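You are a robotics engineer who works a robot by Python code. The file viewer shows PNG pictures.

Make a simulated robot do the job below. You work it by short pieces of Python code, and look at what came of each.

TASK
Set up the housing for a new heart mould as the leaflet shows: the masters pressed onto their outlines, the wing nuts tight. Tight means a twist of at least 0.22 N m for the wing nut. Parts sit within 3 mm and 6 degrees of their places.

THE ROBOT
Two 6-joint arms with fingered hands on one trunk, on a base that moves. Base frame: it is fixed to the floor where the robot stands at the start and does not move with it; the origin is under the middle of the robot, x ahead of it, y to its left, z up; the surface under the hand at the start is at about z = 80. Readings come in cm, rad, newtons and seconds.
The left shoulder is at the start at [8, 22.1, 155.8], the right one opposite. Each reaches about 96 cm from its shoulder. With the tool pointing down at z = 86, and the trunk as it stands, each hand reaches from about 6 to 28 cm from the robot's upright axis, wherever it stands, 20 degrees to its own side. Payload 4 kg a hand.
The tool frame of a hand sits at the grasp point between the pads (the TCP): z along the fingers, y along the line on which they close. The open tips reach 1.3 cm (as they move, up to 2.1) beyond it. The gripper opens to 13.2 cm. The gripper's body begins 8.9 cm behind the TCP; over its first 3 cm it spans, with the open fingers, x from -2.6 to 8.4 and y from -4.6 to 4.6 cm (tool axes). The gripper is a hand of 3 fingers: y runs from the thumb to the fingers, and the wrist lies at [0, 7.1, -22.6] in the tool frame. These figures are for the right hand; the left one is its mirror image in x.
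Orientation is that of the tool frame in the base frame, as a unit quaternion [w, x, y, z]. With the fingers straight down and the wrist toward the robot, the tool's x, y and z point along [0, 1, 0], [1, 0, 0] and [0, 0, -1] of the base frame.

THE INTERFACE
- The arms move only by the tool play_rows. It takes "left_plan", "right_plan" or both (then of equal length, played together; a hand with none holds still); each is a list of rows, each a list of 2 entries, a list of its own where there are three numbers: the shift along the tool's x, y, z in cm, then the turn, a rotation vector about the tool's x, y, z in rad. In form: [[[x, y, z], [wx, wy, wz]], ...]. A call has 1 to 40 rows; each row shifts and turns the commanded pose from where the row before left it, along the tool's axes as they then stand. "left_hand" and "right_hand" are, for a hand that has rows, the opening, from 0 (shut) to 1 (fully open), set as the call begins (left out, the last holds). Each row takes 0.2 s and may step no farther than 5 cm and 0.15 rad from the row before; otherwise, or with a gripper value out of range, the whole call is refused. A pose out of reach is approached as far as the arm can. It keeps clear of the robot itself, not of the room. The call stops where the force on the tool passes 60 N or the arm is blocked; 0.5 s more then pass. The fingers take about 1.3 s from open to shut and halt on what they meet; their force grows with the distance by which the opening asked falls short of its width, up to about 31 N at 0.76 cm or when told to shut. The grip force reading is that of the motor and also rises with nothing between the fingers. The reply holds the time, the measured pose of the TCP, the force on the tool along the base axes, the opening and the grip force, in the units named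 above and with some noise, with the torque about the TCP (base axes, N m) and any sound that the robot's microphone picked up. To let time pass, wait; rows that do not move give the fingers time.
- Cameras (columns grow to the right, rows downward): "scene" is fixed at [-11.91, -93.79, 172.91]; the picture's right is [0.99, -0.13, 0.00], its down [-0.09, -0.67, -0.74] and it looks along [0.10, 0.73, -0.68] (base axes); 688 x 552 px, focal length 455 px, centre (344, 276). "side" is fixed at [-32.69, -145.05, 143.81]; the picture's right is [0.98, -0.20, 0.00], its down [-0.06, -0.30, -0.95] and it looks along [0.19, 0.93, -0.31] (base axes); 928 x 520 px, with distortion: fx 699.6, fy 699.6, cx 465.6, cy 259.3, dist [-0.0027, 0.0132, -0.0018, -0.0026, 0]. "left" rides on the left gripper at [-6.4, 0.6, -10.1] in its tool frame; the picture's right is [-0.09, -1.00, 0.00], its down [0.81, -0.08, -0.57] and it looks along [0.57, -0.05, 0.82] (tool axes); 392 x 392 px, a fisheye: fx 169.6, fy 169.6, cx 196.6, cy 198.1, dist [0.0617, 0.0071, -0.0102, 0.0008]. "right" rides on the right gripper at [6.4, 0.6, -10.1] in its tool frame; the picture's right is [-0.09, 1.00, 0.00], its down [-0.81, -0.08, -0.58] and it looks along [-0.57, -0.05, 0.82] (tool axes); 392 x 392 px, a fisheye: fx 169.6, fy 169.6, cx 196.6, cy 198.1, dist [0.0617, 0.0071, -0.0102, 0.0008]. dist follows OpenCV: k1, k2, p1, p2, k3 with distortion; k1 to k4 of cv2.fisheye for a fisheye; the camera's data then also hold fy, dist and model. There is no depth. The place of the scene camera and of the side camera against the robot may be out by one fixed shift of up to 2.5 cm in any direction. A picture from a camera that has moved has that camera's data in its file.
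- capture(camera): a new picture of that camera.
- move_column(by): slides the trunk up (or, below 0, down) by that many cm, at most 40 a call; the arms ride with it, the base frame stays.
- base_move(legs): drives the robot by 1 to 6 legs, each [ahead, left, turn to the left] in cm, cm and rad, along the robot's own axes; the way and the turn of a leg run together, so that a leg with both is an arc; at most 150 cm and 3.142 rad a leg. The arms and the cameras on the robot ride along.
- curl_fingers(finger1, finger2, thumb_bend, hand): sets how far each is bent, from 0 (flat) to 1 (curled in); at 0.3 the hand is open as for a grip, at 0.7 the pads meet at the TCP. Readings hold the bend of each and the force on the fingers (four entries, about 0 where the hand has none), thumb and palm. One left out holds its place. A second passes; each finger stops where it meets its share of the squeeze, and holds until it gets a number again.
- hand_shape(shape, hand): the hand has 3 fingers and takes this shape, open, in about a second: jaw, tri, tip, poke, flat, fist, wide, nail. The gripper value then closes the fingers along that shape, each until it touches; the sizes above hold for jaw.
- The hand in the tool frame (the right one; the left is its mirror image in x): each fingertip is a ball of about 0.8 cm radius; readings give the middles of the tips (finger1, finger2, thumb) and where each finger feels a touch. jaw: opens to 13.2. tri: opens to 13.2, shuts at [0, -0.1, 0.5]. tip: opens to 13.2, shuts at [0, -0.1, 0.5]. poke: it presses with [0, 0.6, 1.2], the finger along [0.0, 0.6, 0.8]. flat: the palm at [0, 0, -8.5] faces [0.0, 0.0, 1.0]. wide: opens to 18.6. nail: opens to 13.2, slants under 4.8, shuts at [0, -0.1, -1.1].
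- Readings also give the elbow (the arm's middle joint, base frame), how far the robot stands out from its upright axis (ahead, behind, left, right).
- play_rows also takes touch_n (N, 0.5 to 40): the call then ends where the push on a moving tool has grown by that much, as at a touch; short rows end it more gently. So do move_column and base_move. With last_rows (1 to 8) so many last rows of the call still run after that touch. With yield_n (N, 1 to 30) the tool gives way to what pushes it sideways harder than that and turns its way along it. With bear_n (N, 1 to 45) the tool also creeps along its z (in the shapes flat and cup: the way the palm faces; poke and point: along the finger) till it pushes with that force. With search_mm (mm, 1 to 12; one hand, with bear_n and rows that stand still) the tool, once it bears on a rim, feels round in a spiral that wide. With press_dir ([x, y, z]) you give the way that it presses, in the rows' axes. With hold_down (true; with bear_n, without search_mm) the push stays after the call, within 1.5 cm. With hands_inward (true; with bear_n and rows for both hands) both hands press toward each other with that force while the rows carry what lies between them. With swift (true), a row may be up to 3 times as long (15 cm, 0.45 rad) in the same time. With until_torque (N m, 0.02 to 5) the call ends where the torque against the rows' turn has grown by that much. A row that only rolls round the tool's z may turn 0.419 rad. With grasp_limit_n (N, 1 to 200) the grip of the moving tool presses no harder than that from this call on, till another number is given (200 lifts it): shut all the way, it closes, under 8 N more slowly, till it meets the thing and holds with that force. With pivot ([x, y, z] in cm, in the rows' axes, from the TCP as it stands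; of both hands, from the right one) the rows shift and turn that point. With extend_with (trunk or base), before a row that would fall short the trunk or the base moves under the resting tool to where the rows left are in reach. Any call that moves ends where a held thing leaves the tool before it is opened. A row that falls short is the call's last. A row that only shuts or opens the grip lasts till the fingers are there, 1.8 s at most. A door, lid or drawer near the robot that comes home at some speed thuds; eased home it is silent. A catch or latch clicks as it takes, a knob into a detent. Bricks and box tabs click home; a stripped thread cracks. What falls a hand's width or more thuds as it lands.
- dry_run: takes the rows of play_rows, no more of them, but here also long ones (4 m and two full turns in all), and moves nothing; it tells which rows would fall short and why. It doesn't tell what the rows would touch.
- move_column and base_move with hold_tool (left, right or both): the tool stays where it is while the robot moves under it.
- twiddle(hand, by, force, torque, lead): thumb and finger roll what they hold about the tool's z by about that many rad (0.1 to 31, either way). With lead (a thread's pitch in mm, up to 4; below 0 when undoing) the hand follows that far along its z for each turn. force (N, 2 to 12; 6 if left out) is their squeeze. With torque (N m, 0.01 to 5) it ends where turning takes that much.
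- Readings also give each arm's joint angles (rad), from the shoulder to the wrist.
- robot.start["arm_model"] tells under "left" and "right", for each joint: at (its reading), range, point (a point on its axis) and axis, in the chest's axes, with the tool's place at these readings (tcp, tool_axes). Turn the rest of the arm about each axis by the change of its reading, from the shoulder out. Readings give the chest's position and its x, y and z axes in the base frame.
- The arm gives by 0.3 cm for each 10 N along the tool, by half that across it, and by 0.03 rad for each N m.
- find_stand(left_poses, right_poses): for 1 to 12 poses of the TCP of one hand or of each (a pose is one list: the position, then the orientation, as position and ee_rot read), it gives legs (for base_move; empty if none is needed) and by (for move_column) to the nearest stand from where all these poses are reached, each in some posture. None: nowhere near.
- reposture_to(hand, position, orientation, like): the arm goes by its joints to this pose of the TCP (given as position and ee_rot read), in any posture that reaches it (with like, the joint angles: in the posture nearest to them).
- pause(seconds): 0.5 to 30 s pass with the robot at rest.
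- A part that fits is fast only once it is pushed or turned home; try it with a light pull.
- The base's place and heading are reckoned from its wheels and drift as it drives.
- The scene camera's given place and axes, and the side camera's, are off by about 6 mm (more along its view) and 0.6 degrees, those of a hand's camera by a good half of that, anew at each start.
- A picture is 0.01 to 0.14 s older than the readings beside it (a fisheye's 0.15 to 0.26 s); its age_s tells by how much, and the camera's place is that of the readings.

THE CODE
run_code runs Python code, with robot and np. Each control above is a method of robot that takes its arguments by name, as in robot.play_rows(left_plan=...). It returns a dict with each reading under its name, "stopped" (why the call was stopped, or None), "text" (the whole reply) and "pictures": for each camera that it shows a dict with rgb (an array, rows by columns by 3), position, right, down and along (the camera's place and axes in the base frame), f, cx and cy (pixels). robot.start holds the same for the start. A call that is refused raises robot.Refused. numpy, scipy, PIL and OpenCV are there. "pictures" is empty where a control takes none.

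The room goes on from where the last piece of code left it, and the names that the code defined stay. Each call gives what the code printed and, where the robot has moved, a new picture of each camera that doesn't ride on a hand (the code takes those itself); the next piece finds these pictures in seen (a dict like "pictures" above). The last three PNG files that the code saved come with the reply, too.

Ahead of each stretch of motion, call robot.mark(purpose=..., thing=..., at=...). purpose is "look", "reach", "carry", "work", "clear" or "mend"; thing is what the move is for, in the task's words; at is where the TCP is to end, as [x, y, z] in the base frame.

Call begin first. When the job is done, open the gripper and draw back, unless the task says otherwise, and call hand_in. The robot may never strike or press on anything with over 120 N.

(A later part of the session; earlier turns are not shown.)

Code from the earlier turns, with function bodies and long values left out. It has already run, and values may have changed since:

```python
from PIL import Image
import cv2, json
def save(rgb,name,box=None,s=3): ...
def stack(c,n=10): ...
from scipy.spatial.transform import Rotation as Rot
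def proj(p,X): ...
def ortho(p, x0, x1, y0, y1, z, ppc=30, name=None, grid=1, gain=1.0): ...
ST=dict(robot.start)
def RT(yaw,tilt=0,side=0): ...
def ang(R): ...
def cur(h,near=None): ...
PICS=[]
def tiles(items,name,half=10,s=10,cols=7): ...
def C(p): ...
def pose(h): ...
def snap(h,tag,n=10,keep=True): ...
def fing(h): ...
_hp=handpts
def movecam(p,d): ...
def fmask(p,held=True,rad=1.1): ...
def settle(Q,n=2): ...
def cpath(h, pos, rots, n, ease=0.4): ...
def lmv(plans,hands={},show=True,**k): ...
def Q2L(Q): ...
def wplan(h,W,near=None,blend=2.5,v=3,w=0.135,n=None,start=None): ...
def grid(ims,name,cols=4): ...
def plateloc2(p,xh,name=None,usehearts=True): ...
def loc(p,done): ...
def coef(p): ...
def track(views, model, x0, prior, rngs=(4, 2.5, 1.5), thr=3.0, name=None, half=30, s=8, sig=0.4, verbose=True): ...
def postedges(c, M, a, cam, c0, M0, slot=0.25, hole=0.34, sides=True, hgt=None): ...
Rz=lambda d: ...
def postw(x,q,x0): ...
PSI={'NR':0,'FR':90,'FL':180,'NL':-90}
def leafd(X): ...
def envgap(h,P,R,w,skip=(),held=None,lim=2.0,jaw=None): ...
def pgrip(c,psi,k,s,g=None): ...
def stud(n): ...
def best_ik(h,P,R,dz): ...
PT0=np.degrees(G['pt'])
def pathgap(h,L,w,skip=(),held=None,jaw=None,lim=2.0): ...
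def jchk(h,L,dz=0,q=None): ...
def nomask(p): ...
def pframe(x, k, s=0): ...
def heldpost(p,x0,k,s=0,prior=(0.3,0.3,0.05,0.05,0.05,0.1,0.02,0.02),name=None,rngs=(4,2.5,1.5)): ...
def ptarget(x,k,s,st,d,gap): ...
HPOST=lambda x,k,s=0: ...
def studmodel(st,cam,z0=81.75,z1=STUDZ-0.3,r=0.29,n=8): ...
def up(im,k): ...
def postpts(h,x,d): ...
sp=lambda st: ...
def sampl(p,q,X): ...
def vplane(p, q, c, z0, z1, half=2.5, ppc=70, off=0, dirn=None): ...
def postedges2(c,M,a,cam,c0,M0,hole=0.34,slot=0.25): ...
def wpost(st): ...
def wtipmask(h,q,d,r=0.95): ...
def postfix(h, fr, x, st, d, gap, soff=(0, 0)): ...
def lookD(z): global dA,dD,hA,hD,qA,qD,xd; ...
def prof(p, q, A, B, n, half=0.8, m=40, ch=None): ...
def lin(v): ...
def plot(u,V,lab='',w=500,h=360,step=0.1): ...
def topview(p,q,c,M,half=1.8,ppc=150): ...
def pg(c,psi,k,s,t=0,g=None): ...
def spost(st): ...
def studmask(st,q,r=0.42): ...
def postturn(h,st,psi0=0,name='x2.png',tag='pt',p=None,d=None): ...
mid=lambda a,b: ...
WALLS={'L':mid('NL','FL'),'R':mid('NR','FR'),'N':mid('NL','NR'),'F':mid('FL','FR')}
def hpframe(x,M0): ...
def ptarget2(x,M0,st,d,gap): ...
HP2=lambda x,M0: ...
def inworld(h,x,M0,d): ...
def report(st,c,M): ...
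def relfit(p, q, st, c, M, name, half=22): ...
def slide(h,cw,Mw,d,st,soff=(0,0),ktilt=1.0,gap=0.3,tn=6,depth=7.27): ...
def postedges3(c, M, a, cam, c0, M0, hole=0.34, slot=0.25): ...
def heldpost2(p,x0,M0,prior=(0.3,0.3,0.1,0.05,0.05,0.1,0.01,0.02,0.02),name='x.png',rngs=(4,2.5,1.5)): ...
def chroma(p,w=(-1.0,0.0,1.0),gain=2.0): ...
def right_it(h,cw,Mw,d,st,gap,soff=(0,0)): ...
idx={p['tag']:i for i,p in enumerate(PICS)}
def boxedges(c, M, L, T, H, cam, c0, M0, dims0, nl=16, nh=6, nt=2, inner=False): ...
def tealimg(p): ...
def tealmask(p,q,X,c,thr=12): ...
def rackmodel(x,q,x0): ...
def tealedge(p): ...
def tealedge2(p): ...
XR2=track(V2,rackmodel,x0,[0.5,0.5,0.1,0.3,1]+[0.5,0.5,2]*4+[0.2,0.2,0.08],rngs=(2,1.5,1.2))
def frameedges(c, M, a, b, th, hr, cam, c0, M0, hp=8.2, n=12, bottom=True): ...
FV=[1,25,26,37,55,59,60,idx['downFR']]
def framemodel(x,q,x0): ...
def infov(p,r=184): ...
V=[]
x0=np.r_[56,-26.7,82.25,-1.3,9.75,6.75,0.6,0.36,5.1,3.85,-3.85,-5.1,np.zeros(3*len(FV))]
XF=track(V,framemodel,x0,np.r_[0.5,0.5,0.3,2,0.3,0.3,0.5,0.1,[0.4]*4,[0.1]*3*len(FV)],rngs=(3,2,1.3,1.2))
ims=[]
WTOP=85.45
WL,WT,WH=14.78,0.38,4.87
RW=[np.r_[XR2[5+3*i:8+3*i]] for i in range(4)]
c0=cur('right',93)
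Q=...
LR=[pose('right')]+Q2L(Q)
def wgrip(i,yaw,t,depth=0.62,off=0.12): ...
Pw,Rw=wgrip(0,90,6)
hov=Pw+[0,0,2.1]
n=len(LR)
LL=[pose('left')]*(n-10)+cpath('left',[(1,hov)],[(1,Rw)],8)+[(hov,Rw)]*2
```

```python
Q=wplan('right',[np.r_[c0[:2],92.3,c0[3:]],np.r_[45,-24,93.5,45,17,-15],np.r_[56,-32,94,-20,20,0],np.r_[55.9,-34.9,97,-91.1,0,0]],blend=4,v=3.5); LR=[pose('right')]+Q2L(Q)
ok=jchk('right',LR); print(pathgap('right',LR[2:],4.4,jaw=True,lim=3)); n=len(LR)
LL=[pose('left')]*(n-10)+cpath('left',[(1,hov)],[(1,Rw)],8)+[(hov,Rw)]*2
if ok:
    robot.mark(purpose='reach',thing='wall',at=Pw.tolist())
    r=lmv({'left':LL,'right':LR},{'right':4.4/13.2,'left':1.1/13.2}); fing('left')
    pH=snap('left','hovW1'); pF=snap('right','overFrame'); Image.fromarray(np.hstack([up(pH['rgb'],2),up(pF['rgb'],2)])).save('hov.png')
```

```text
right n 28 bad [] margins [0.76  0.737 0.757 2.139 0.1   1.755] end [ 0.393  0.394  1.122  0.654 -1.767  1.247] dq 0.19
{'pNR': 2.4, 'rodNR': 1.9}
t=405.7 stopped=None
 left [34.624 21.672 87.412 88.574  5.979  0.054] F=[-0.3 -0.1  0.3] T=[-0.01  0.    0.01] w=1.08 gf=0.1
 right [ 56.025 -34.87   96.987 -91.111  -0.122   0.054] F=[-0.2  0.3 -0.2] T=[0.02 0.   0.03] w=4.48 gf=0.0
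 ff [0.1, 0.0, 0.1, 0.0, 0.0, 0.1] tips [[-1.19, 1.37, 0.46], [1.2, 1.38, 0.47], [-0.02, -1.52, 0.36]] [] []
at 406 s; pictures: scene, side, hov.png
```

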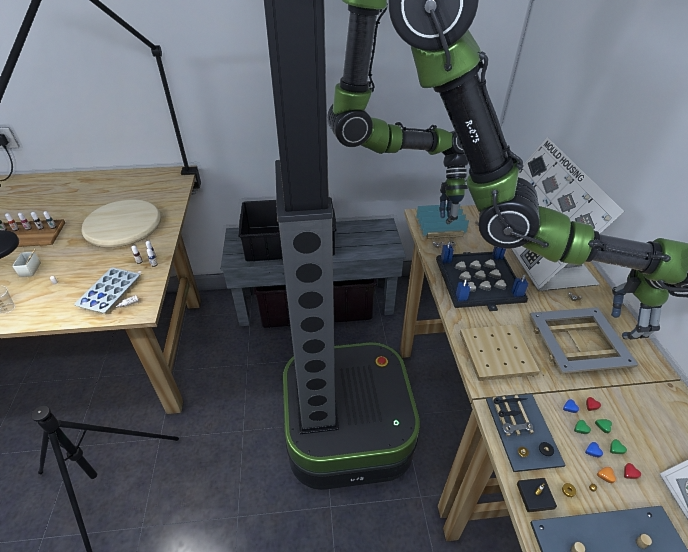

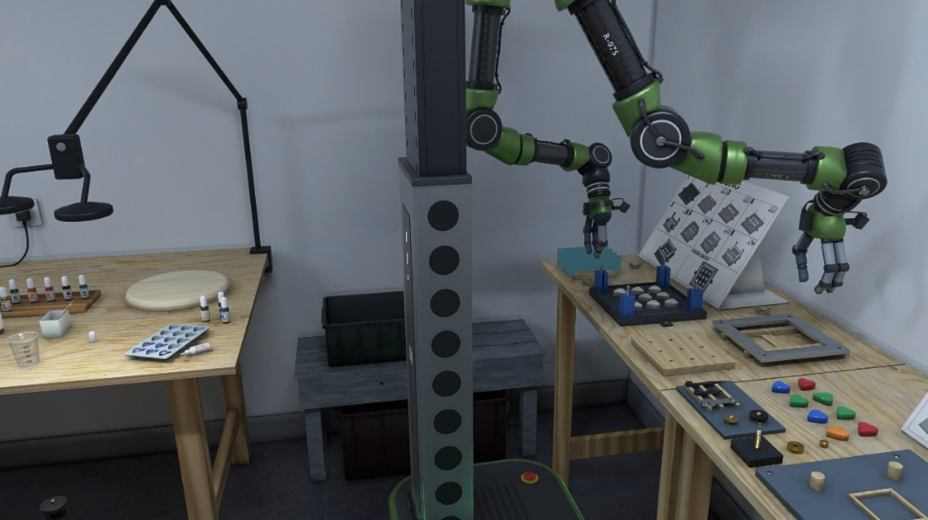

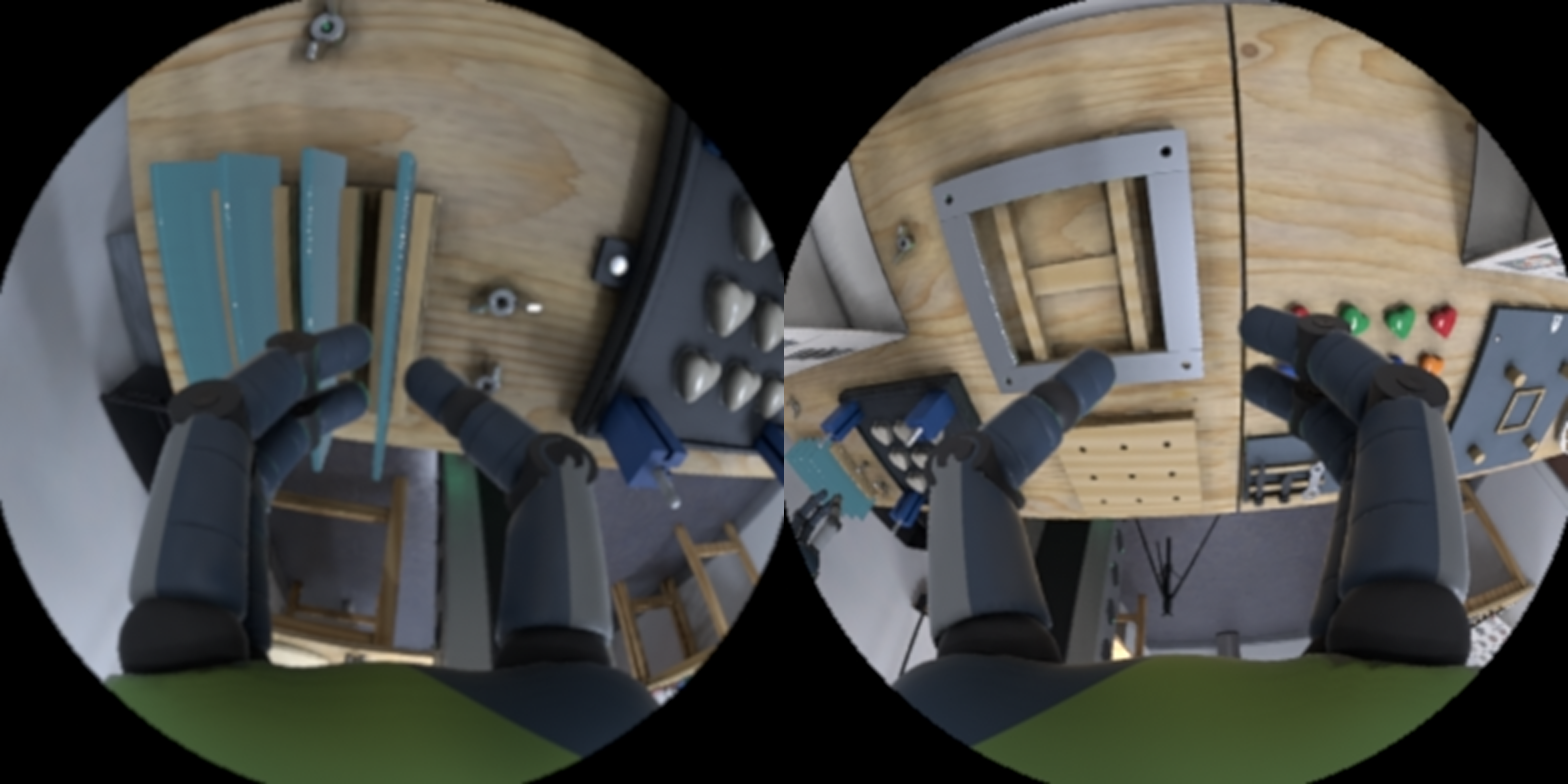

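```python
def rackfit(p,ws,name='x.png',top=None):
    # the walls ws as they stand in the rack, with a shift of this picture
    q=C(p); top=WTOP if top is None else top
    def mod(x,q,x0):
        o=[boxedges(np.r_[RW[i][:2],top]+x[:3]+[0,x[4+j],0],Rz(RW[i][2]+x[3]),WL,WT,WH,q['position'],np.r_[RW[i][:2],top]+x0[:3],Rz(RW[i][2]),(WL,WT,WH)) for j,i in enumerate(ws)]
        return np.vstack([a[0] for a in o]),np.vstack([a[1] for a in o])
    x=track([(tealimg(p),q,tealedge(p))],mod,np.zeros(4+len(ws)),[0.3,0.3,0.2,1]+[0.05]*len(ws),rngs=(2.5,1.5,1.2))
    uv=proj(q,mod(x,q,x)[0]); tiles([(p,uv.mean(0),'',uv)],name,half=100,s=5,cols=1); return x
xr=rackfit(pH,[0,1,2,3]); print(plateloc2(pH,None))
```

```text
fit [ 0.127  0.062 -0.197  0.072 -0.015 -0.01   0.007  0.021] n [85] med px 0.16 in 1.0
hand offset [-0.166 -0.108  0.074] [-0.021  0.001 -0.018] [36, 36, 40] med 0.09
[-0.166 -0.108  0.074 -0.     0.    -0.   ]
at 406 s; pictures: x.png
```

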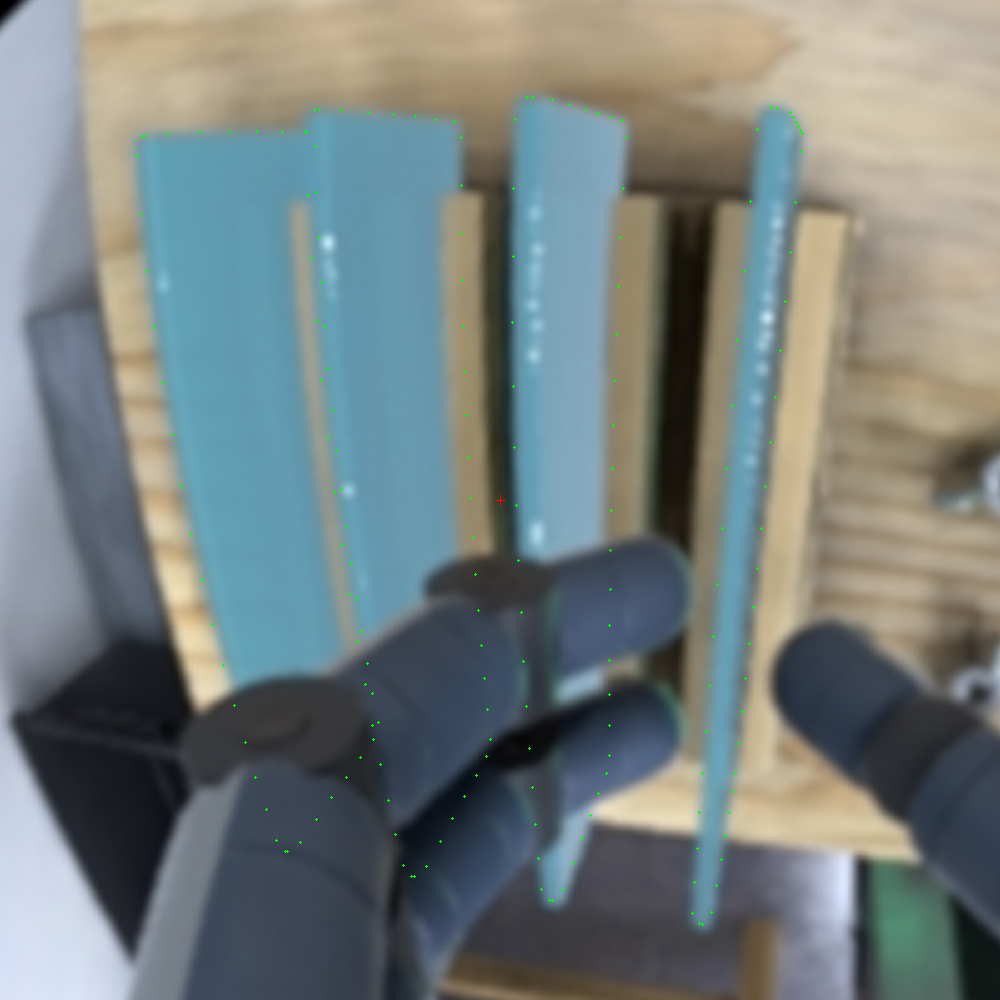

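```python
WTOP=85.35
Pw,Rw=wgrip(0,90,6,depth=0.65,off=0.08); Pw=Pw+[xr[0],xr[1]+xr[4],-0.06]; print(Pw)
L=cpath('left',[(1,Pw)],[(1,Rw)],3)+[(Pw,Rw)]; r=lmv({'left':L}); fing('left')
pH2=snap('left','atW1'); xr2=rackfit(pH2,[0,1,2,3]); P,R=pose('left'); print('wall top in tool',R.T@(np.r_[RW[0][:2],WTOP]+xr2[:3]+[0,xr2[4],0]-P))
```

```text
[34.715 21.789 85.079]
t=406.7 stopped=None
 left [34.688 21.788 85.085 88.876  6.013  0.119] F=[ 0.3  0.5 -0.6] T=[ 0.01 -0.04 -0.02] w=1.08 gf=0.0
 ff [0.1, 0.1, 0.1, 0.0, 0.1, 0.0] tips [[-1.19, 1.37, 0.46], [1.2, 1.38, 0.47], [-0.02, -1.52, 0.36]] [] []
fit [ 0.078  0.064 -0.08  -0.121  0.013  0.015  0.001 -0.061] n [89] med px 0.23 in 0.98
wall top in tool [ 0.023  0.176 -0.167]
at 407 s; pictures: scene, side, x.png
```

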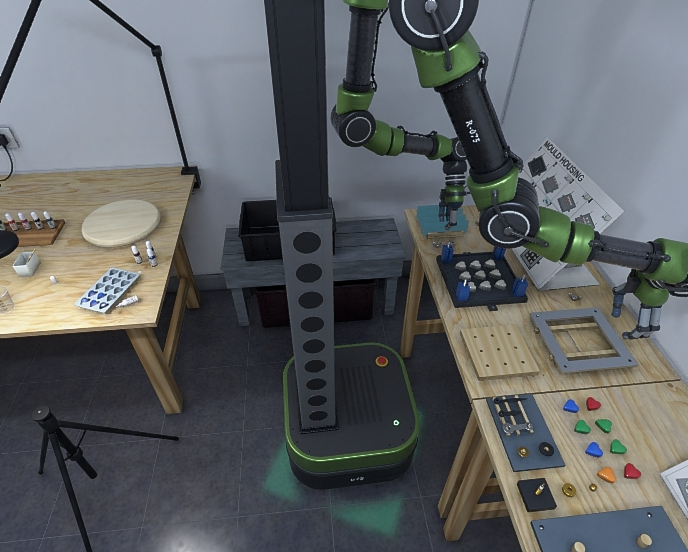

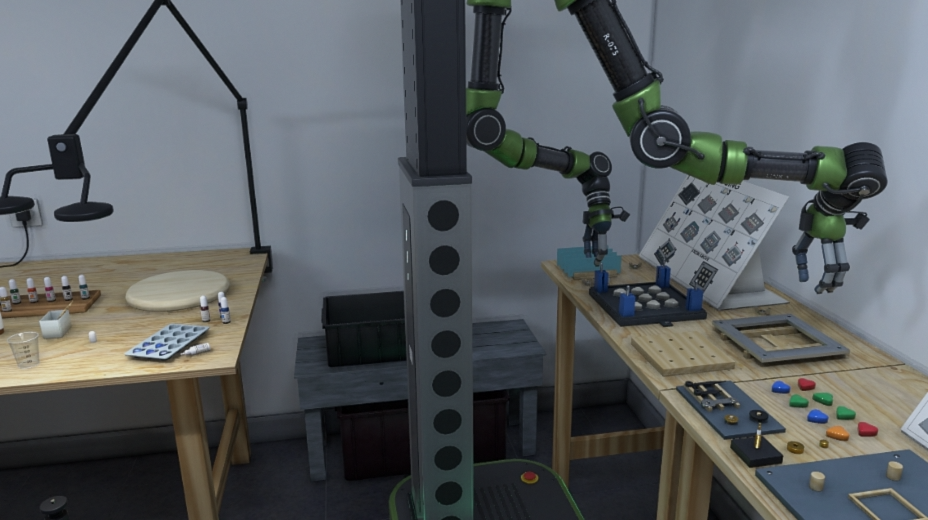

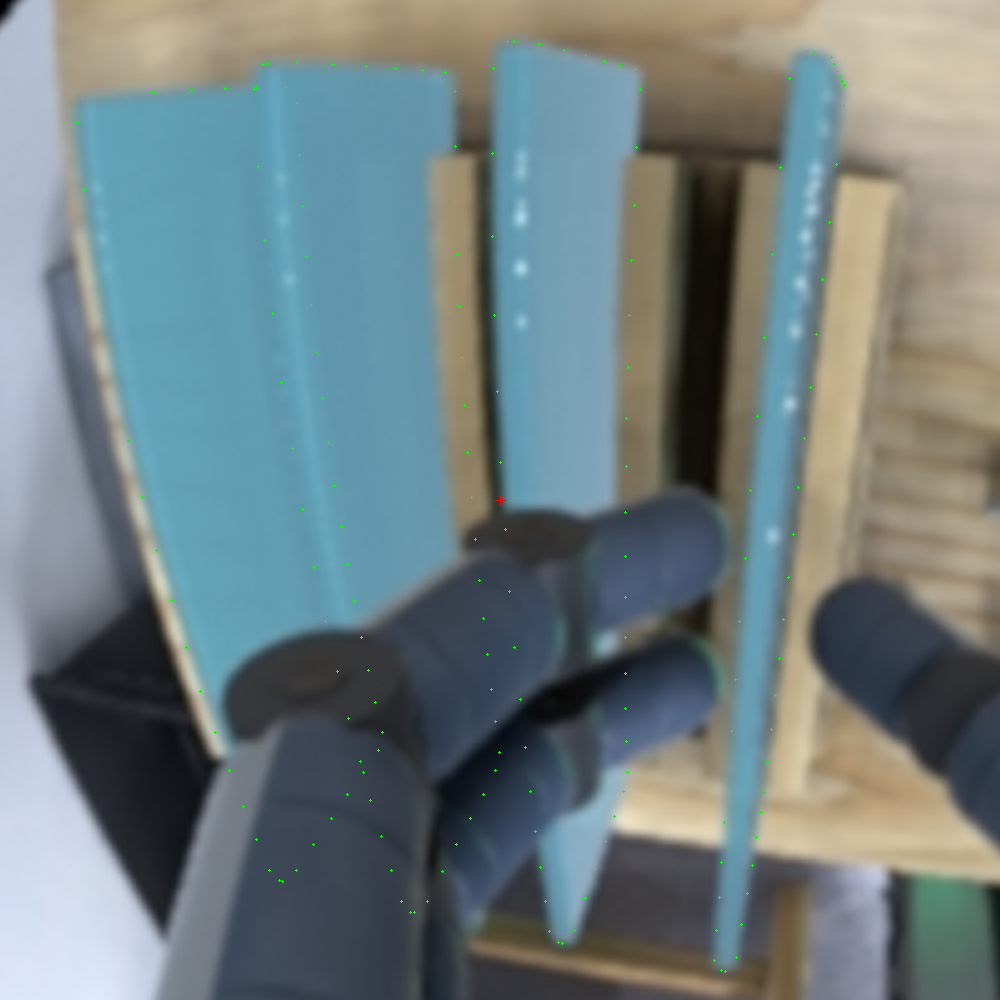

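```python
P,R=pose('left'); P1=P+[0,0.14,-0.08]
r=lmv({'left':[(P1,R)]*5},{'left':0},grasp_limit_n=22); fing('left')
pH3=snap('left','gripW1'); xr3=rackfit(pH3,[0,1,2,3]); P,R=pose('left'); print('wall top in tool',R.T@(np.r_[RW[0][:2],WTOP]+xr3[:3]+[0,xr3[4],0]-P))
```

```text
t=407.9 stopped=None
 left [34.72  21.912 85.01  88.969  6.018  0.163] F=[-0.4  0.1 -0.5] T=[0.   0.03 0.  ] w=0.04 gf=22.0
 ff [10.7, 10.4, 0.0, 0.1, 21.1, 0.0] tips [[-1.17, 0.68, 0.48], [1.19, 0.77, 0.49], [-0.01, -0.65, 0.33]] ['left_touch: [[-1.13, 0.21, 0.37], [1.23, 0.27, 0.41], [0.0, -0.29, 0.38]]'] []
fit [ 0.095  0.016  0.101 -0.201  0.057 -0.006  0.002 -0.096] n [83] med px 0.19 in 0.89
wall top in tool [ 0.036  0.075 -0.436]
at 408 s; pictures: scene, side, x.png
```

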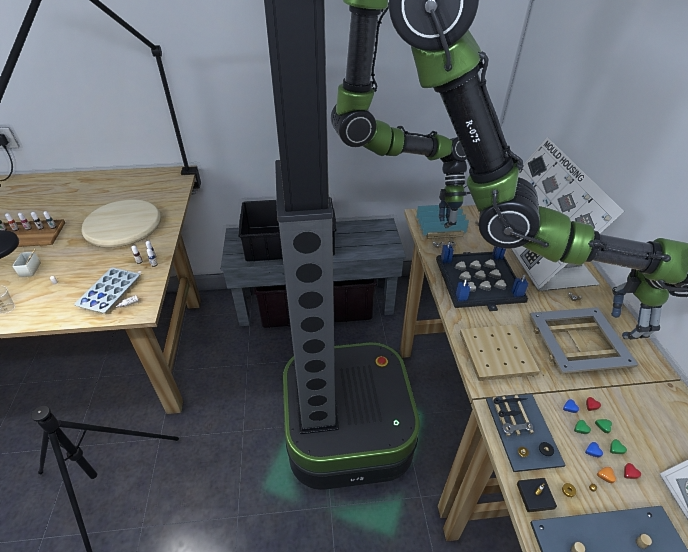

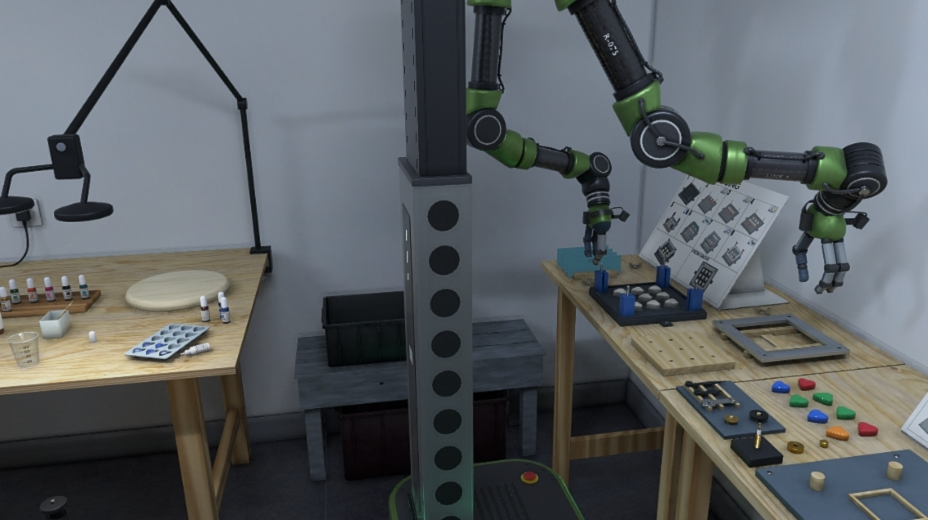

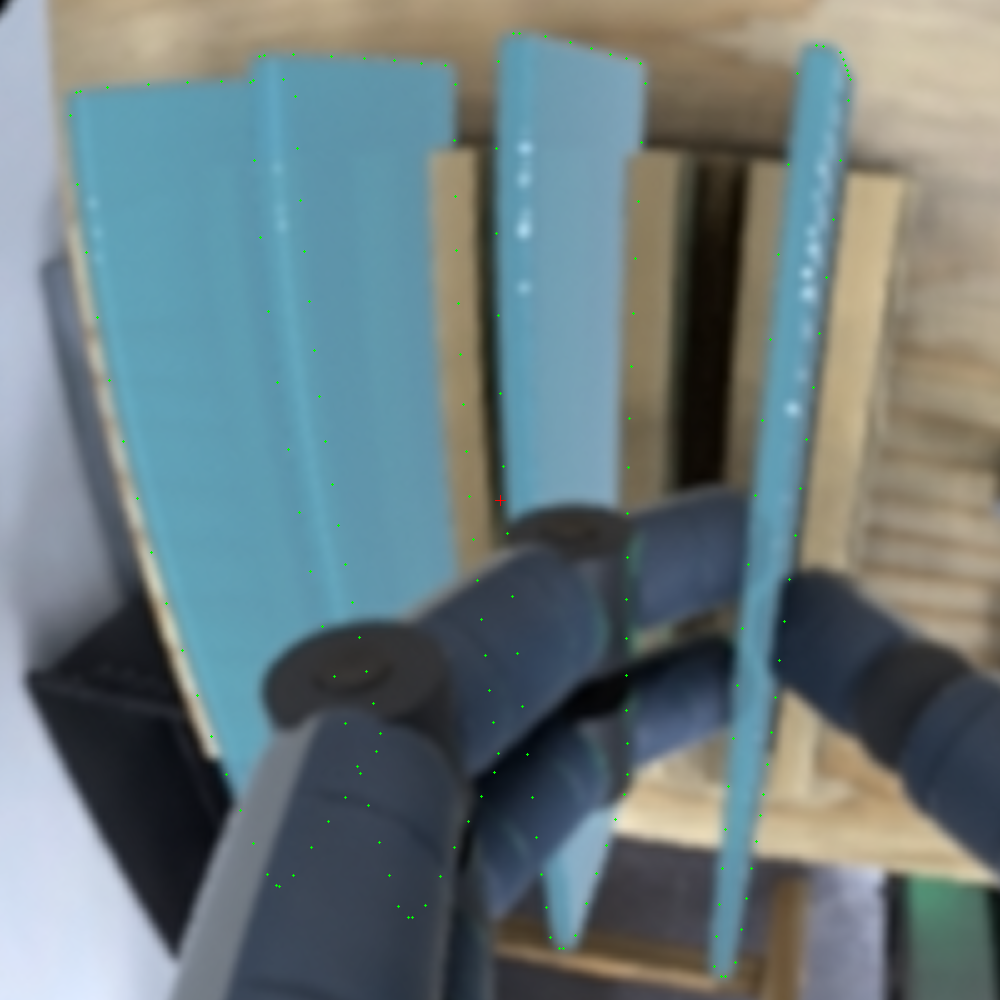

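```python
WEND={'L':('NL','FL'),'R':('NR','FR'),'N':('NR','NL'),'F':('FR','FL')}
def wframe(x,M0): return np.array(x[:3]),M0@Rot.from_rotvec(x[3:6]).as_matrix()
def wtarget(x,M0,w,head,d,gap):
    c,M=wframe(x,M0); R=Rz(head+PT0)@M.T; b=c-M[:,2]*WH
    return np.r_[WALLS[w]-d[:2],86.55+gap-d[2]]-R@b,R
P,R=pose('left'); M0W=R.T@Rz(RW[0][2]-0.15); XW=np.r_[0.035,0.07,-0.3,0,0,0]
P1,R1=wtarget(XW,M0W,'R',0,np.array([-0.08,-0.06,0]),0.7); a1=ang(R1); c0=cur('left'); print(P1,a1)
Q=wplan('left',[np.r_[c0[:2],90,c0[3:]],np.r_[36.5,15,95.6,a1],np.r_[P1[:2],95.6,a1],np.r_[P1,a1]],blend=2.5,v=3.2); L=Q2L(settle(Q)); jchk('left',L)
def HW(x,M0): 
    c,M=wframe(x,M0); return [np.r_[c+M[:,0]*u-M[:,2]*z,0.2] for u in np.linspace(-7.2,7.2,37) for z in(0.2,2.4,4.67)]
print(pathgap('left',L[2:],0.3,held=HW(XW,M0W),jaw=True,skip=('rack',))); print(Q[:,:3])
```

```text
[38.523 -8.87  91.814] [89.048  6.018  0.163]
left n 16 bad [] margins [1.16  0.882 0.707 2.269 0.43  0.829] end [-0.708  0.072  1.431  0.496 -1.151  2.14 ] dq 0.11
{'rodNL': 1.9, 'rodFR': 0.4, 'rodNR': 0.6, 'pFR': 0.7, 'pNR': 0.7}
[[34.72  21.912 86.593]
 [34.795 21.62  89.406]
 [35.294 19.684 91.805]
 [35.915 17.272 93.76 ]
 [36.471 14.59  95.301]
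 [36.799 11.47  95.6  ]
 [37.066  8.315 95.6  ]
 [37.334  5.16  95.6  ]
 [37.601  2.005 95.6  ]
 [37.868 -1.15  95.6  ]
 [38.136 -4.305 95.6  ]
 [38.403 -7.453 95.497]
 [38.523 -8.87  93.397]
 [38.523 -8.87  91.814]]
at 408 s; pictures: none, as the robot has not moved
```

```python
robot.mark(purpose='carry',thing='wall',at=[38.5,-8.87,86.2])
r=lmv({'left':L}); fing('left')
pw1=snap('left','hovR'); pr=snap('right','sideR',keep=False)
Image.fromarray(np.hstack([up(pw1['rgb'],2.3),up(pr['rgb'],2.3)])).save('hov.png'); save(pw1['rgb'],'x.png',(150,50,250,270),6)
```

```text
t=412.2 stopped=None
 left [38.514 -8.908 91.838 88.965  6.     0.16 ] F=[-0.1  0.2  0.4] T=[-0.02  0.02  0.  ] w=0.04 gf=21.8
 ff [10.6, 10.6, 0.0, 0.1, 21.1, 0.1] tips [[-1.17, 0.68, 0.48], [1.19, 0.77, 0.49], [-0.01, -0.65, 0.33]] ['left_touch: [[-1.1, 0.21, 0.42], [1.19, 0.2, 0.41], [0.08, -0.21, 0.43]]'] []
at 412 s; pictures: scene, side, hov.png, x.png
```

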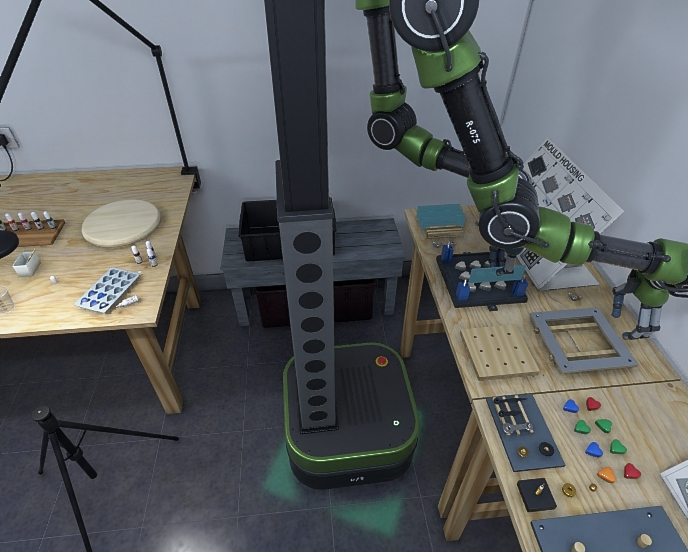

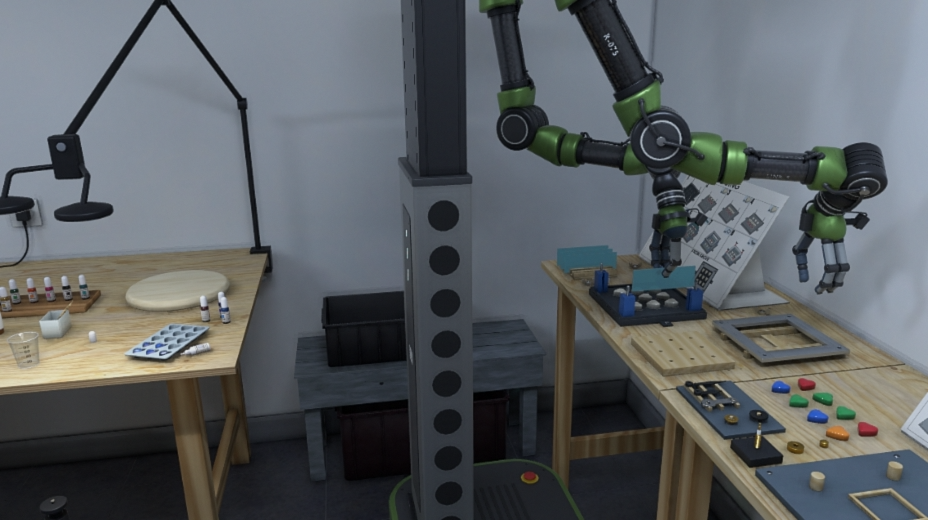

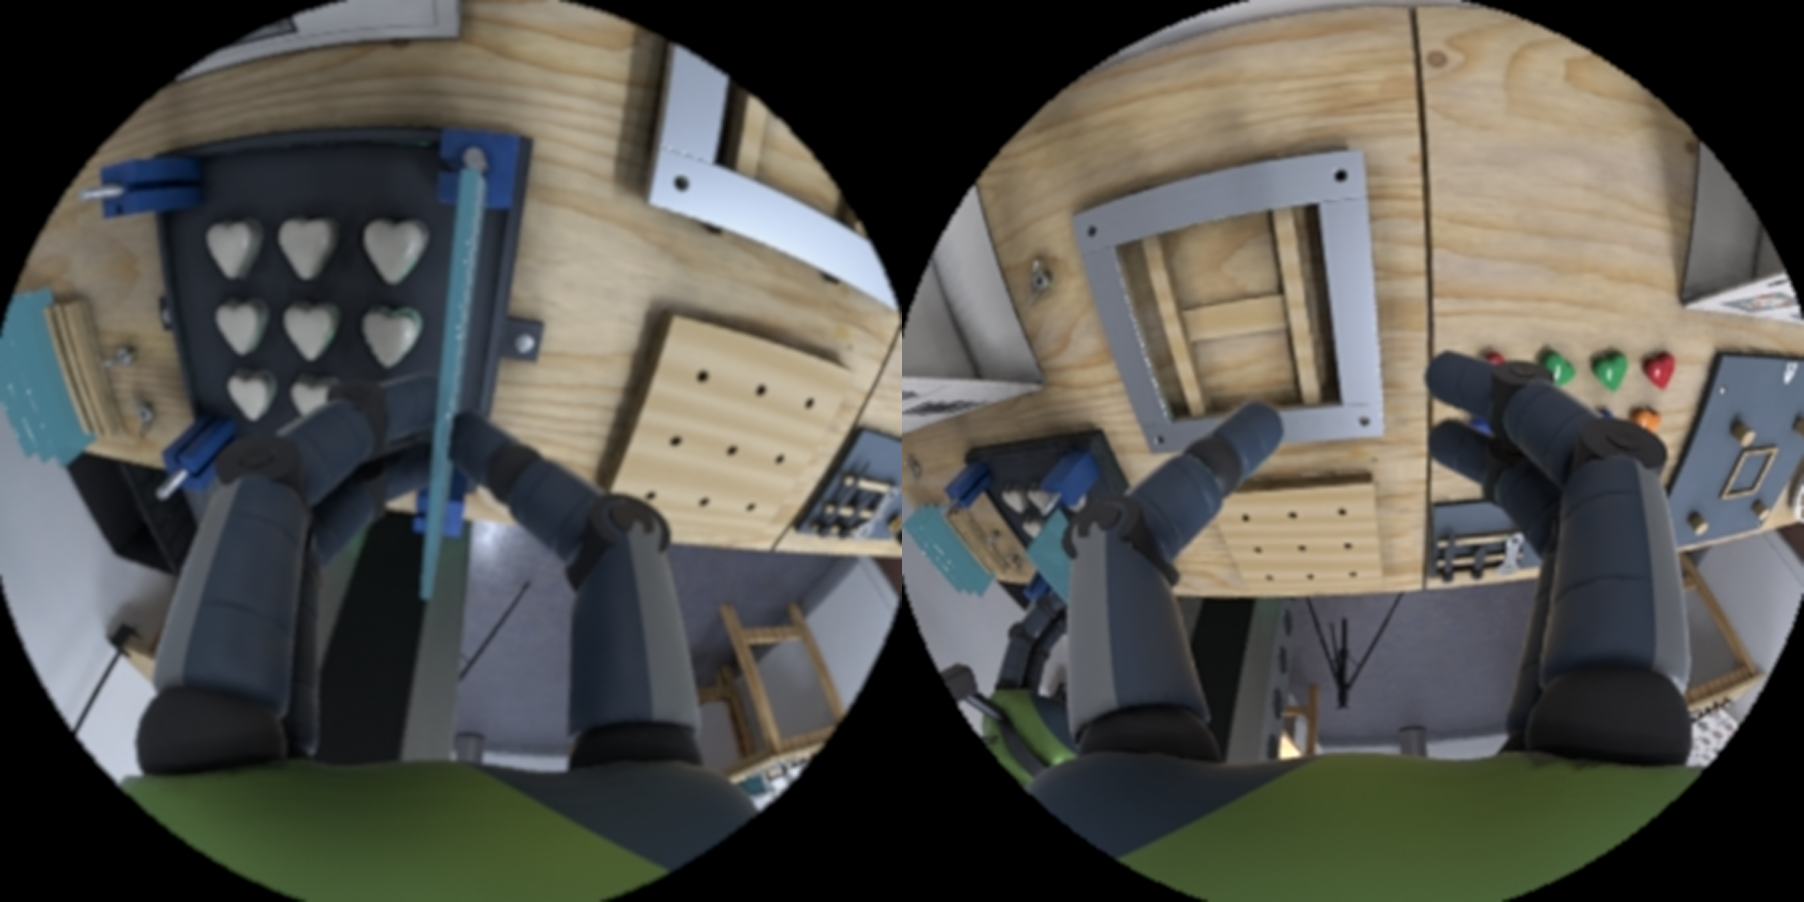

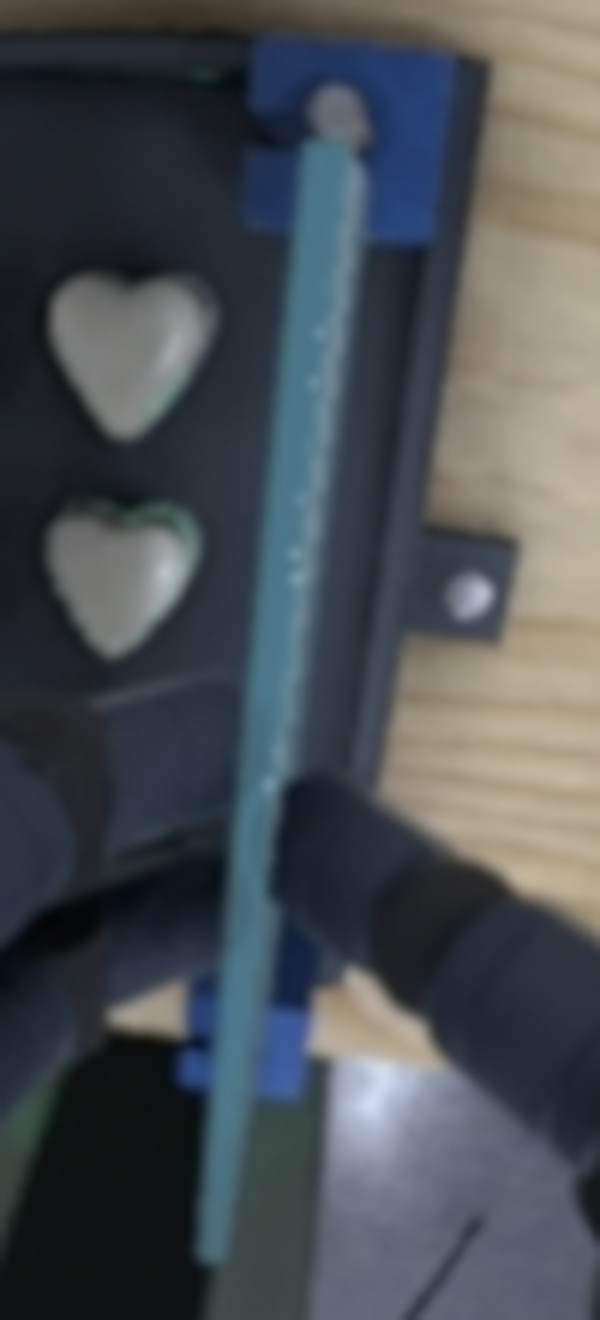

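```python
PTURN={'NL':-0.5,'FL':-0.4,'FR':0.0,'NR':0.2}; PLACED=[]
def boxcorners(c,M,L,T,H): return np.array([[a*L/2,b*T/2,-k*H] for a in(1,-1) for b in(1,-1) for k in(0,1)])@M.T+c
def hull(q,X): return cv2.convexHull(proj(q,X).astype(np.float32))
def outside(polys,m): return lambda e:all(cv2.pointPolygonTest(pl,(float(e[0]),float(e[1])),True)<-m for pl in polys)
def posttop(st,dx,cam,a=1.29,slot=0.245):
    c=np.r_[stud(st)+dx[:2],86.55]; M=Rz(PSI[st]+PT0+dx[2]); c0=np.r_[stud(st),86.55]; M0=Rz(PSI[st]+PT0)
    X,T=postedges3(c,M,a,cam,c0,M0); X0,_=postedges3(c0,M0,a,cam,c0,M0); k=(X0[:,2]>82.6)&(np.linalg.norm(X0[:,:2]-c0[:2],axis=1)>0.6); return X[k],T[k]
def fingermask(h,q,d,pad=0.15):
    P,R=pose(h); H=_hp(max(ST[h+'_width'],0),h)[:54]; X=H[:,:3]@R.T+P+d[:3]; U=proj(q,X); rr=q['f']*(H[:,3]+pad)/np.linalg.norm(X-q['position'],axis=1)
    return lambda e:bool((np.linalg.norm(U-e,axis=1)>rr).all())
def wallfit(p,w,head,x0w,fixed=(),name='x.png',h='left',dprior=None,tprior=0.01):
    # x: wall top middle (3) and small turn (3), thickness, length; two posts (3 each); picture shifts (3 each)
    d=plateloc2(p,None); q0=movecam(p,d); cams=[dict(q0,i=0)]+[dict(C(f),i=1+j) for j,f in enumerate(fixed)]; pics=[p]+list(fixed); ends=WEND[w]; Mn=Rz(head+PT0)
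    fr=lambda x:(x[:3],Mn@Rot.from_rotvec(x[3:6]).as_matrix())
    def mod(x,q,x0):
        if q['kind']=='wall': X,T=boxedges(*fr(x),x[7],x[6],WH,q['position'],*fr(x0),(WL,WT,WH),nl=30,nh=8)
        else:
            o=[posttop(st,x[8+3*j:11+3*j],q['position']) for j,st in enumerate(ends)]; X,T=np.vstack([a[0] for a in o]),np.vstack([a[1] for a in o])
        return X+x[14+3*q['i']:17+3*q['i']],T
    x=np.r_[x0w,WT,WL,0,0,PTURN[ends[0]],0,0,PTURN[ends[1]],np.zeros(3*len(cams))]; xp=x.copy()
    for it in range(2):
        V=[]
        for pp,q in zip(pics,cams):
            sh=x[14+3*q['i']:17+3*q['i']]; fm=fingermask(h,q,d+np.r_[sh,0,0,0]); wp=hull(q,boxcorners(*fr(x),WL,WT,WH)+sh)
            pps=[hull(q,boxcorners(np.r_[stud(st),86.55],Rz(PT0),2.6,2.6,4.9)+sh) for st in ends]; sps=[hull(q,boxcorners(np.r_[stud(st),88.92],Rz(PT0),0.6,0.6,2.4)+sh) for st in ends]
            mo=outside([wp]+sps,1.3); V.append((tealimg(pp) if q['i'] else pp,dict(q,kind='wall'),fm)); V.append((pp,dict(q,kind='post'),lambda e,mo=mo,fm=fm:mo(e) and fm(e)))
        x1=x.copy(); x1[6:14]=xp[6:14]
        x=track(V,mod,x1,np.r_[0.3,0.3,0.2,0.1,0.03,0.03,tprior,0.03,[0.03,0.03,1.0]*2,[0.06]*3,[0.3]*3*len(fixed)],rngs=(2.5,1.5,1.2) if it==0 else (1.5,1.2),verbose=it==1)
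    c,M=fr(x); out={}
    for j,st in enumerate(ends):
        pc=np.r_[stud(st)+x[8+3*j:10+3*j],86.55]; u=np.r_[WALLS[w]-stud(st),0]; u/=np.linalg.norm(u); sl=pc+Rz(x[10+3*j])@u*1.05; e=c-M[:,2]*WH-M[:,0]*np.sign(u@M[:,0])*x[7]/2
        out[st]=np.array([(e-pc)@u-0.70,(e+u*0.25-sl)@Mn[:,1],e[2]-86.55]); print(st,'end room %.3f across %.3f gap %.2f'%tuple(out[st]),'post',x[8+3*j:11+3*j])
    print('roll, pitch, yaw',np.degrees(x[3:6]),'T,L',x[6:8],'shift',x[14:])
    ims=[]
    for st in ends:
        q=cams[0]; U=[proj(q,mod(x,dict(q,kind=k),x)[0]) for k in('wall','post')]; tiles([(p,proj(q,np.r_[stud(st)+(WALLS[w]-stud(st))*0.15,87]),st,*U)],'t.png',half=28,s=12,cols=1); ims.append(np.array(Image.open('t.png')))
    for f,q in list(zip(pics,cams))[1:]:
        U=[proj(q,mod(x,dict(q,kind=k),x)[0]) for k in('wall','post')]; tiles([(f,proj(q,np.r_[WALLS[w],87]),'',*U)],'t.png',half=48,s=7,cols=1); ims.append(np.array(Image.open('t.png')))
    grid(ims,name,2); d=d-np.r_[x[14:17],0,0,0]
    return x,d,out
def fixedcams():
    o=[]
    for n in('side','scene'): f=stack(n,10); f['tag']=n; o.append(f)
    return o
P,R=pose('left'); c,M=wframe(XW,M0W); FX=fixedcams()
x0w=np.r_[P+R@c+[-0.08,-0.06,0],np.radians(-3),0,0]
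xw,dw,ow=wallfit(pw1,'R',0,x0w,FX)
```

```text
hand offset [-0.034 -0.292 -0.011] [-0.004 -0.001  0.003] [29, 25, 32, 31, 30, 26, 29] med 0.05
fit [38.546 -9.067 92.411 -0.006  0.005 -0.004  0.387 14.707  0.014  0.009  0.233 -0.073 -0.011  2.226  0.017 -0.071 -0.01  -0.068 -0.106  0.014  0.1    0.139  0.038] n [67, 88, 67, 99, 67, 93] med px 0.21 in 0.91
NR end room 0.246 across -0.190 gap 1.03 post [0.014 0.009 0.233]
FR end room -0.042 across -0.175 gap 0.95 post [-0.073 -0.011  2.226]
roll, pitch, yaw [-0.363  0.311 -0.202] T,L [ 0.387 14.707] shift [ 0.017 -0.071 -0.01  -0.068 -0.106  0.014  0.1    0.139  0.038]
at 412 s; pictures: t.png, x.png
```

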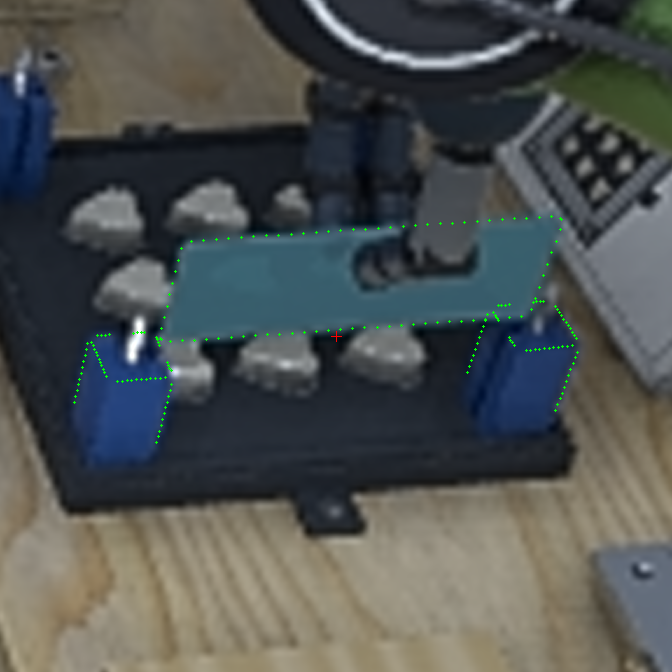

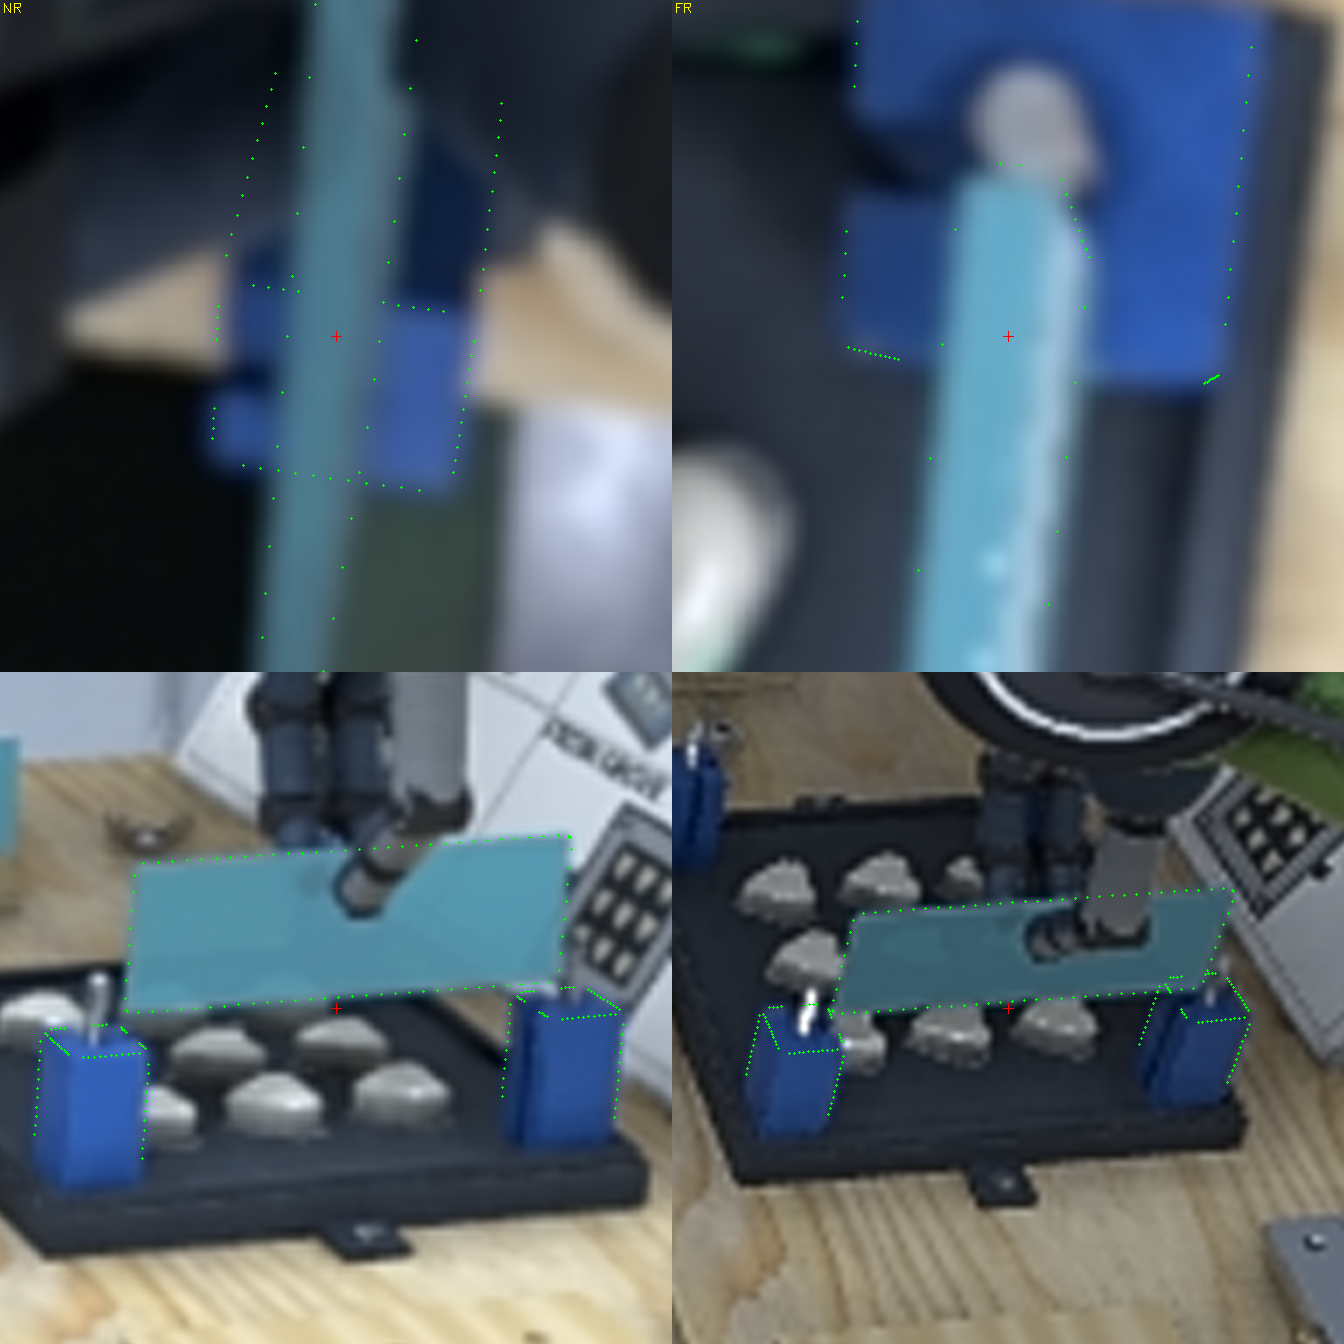

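```python
def wallfix(h,x,d,out,w,head,gap,kroll=1.0):
    # the tool pose that puts both lower corners over their slots
    P,R=pose(h); Mn=Rz(head+PT0); c,M=x[:3],Mn@Rot.from_rotvec(x[3:6]).as_matrix(); b=c-M[:,2]*WH; a,e=WEND[w]
    sg=np.sign((stud(e)-stud(a))@Mn[:2,0]); A,E=out[a],out[e]
    yaw=-sg*(E[1]-A[1])/14.3; Q=Mn@Rot.from_rotvec([-x[3]*kroll,-x[4],yaw]).as_matrix()@Mn.T
    sh=Mn@np.array([sg*(E[0]-A[0])/2,-(A[1]+E[1])/2,0])+[0,0,gap-(A[2]+E[2])/2]; print('shift',sh,'yaw',np.degrees(yaw))
    return Q@(P+d[:3]-b)+b+sh-d[:3],Q@R
def wallguess(h,x,d,P0R0,head):
    # the last fit, carried along with the hand
    P0,R0=P0R0; P,R=pose(h); Mn=Rz(head+PT0); Q=R@R0.T; c=Q@(x[:3]-P0-d[:3])+P+d[:3]; M=Q@Mn@Rot.from_rotvec(x[3:6]).as_matrix()
    return np.r_[c,Rot.from_matrix(Mn.T@M).as_rotvec()]
WL=14.72; PTURN['FR']=1.5
P1,R1=wallfix('left',xw,dw,ow,'R',0,0.2); old=pose('left')
r=lmv({'left':cpath('left',[(1,P1)],[(1,R1)],2)+[(P1,R1)]*2})
pw1=snap('left','hovR2'); FX=fixedcams(); xw,dw,ow=wallfit(pw1,'R',0,wallguess('left',xw,dw,old,0),FX)
```

```text
shift [-0.139  0.186 -0.791] yaw -0.061694024347115455
t=413.0 stopped=None
 left [38.306 -8.726 91.023 89.     6.456 -0.239] F=[1.4 0.7 0. ] T=[ 0.   -0.01  0.01] w=0.03 gf=22.0
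hand offset [ 0.046 -0.159 -0.017] [-0.008 -0.01  -0.004] [30, 25, 32, 32, 30, 27, 26] med 0.05
fit [38.394 -8.739 91.508 -0.009  0.001 -0.008  0.38  14.712  0.012  0.011  0.321 -0.069 -0.014  0.918  0.002 -0.087  0.03  -0.1   -0.169  0.048  0.139  0.175 -0.025] n [66, 90, 66, 89, 67, 90] med px 0.16 in 0.93
NR end room 0.109 across 0.151 gap 0.09 post [0.012 0.011 0.321]
FR end room 0.096 across 0.085 gap 0.08 post [-0.069 -0.014  0.918]
roll, pitch, yaw [-0.504  0.032 -0.451] T,L [ 0.38  14.712] shift [ 0.002 -0.087  0.03  -0.1   -0.169  0.048  0.139  0.175 -0.025]
at 413 s; pictures: scene, side, t.png, x.png
```

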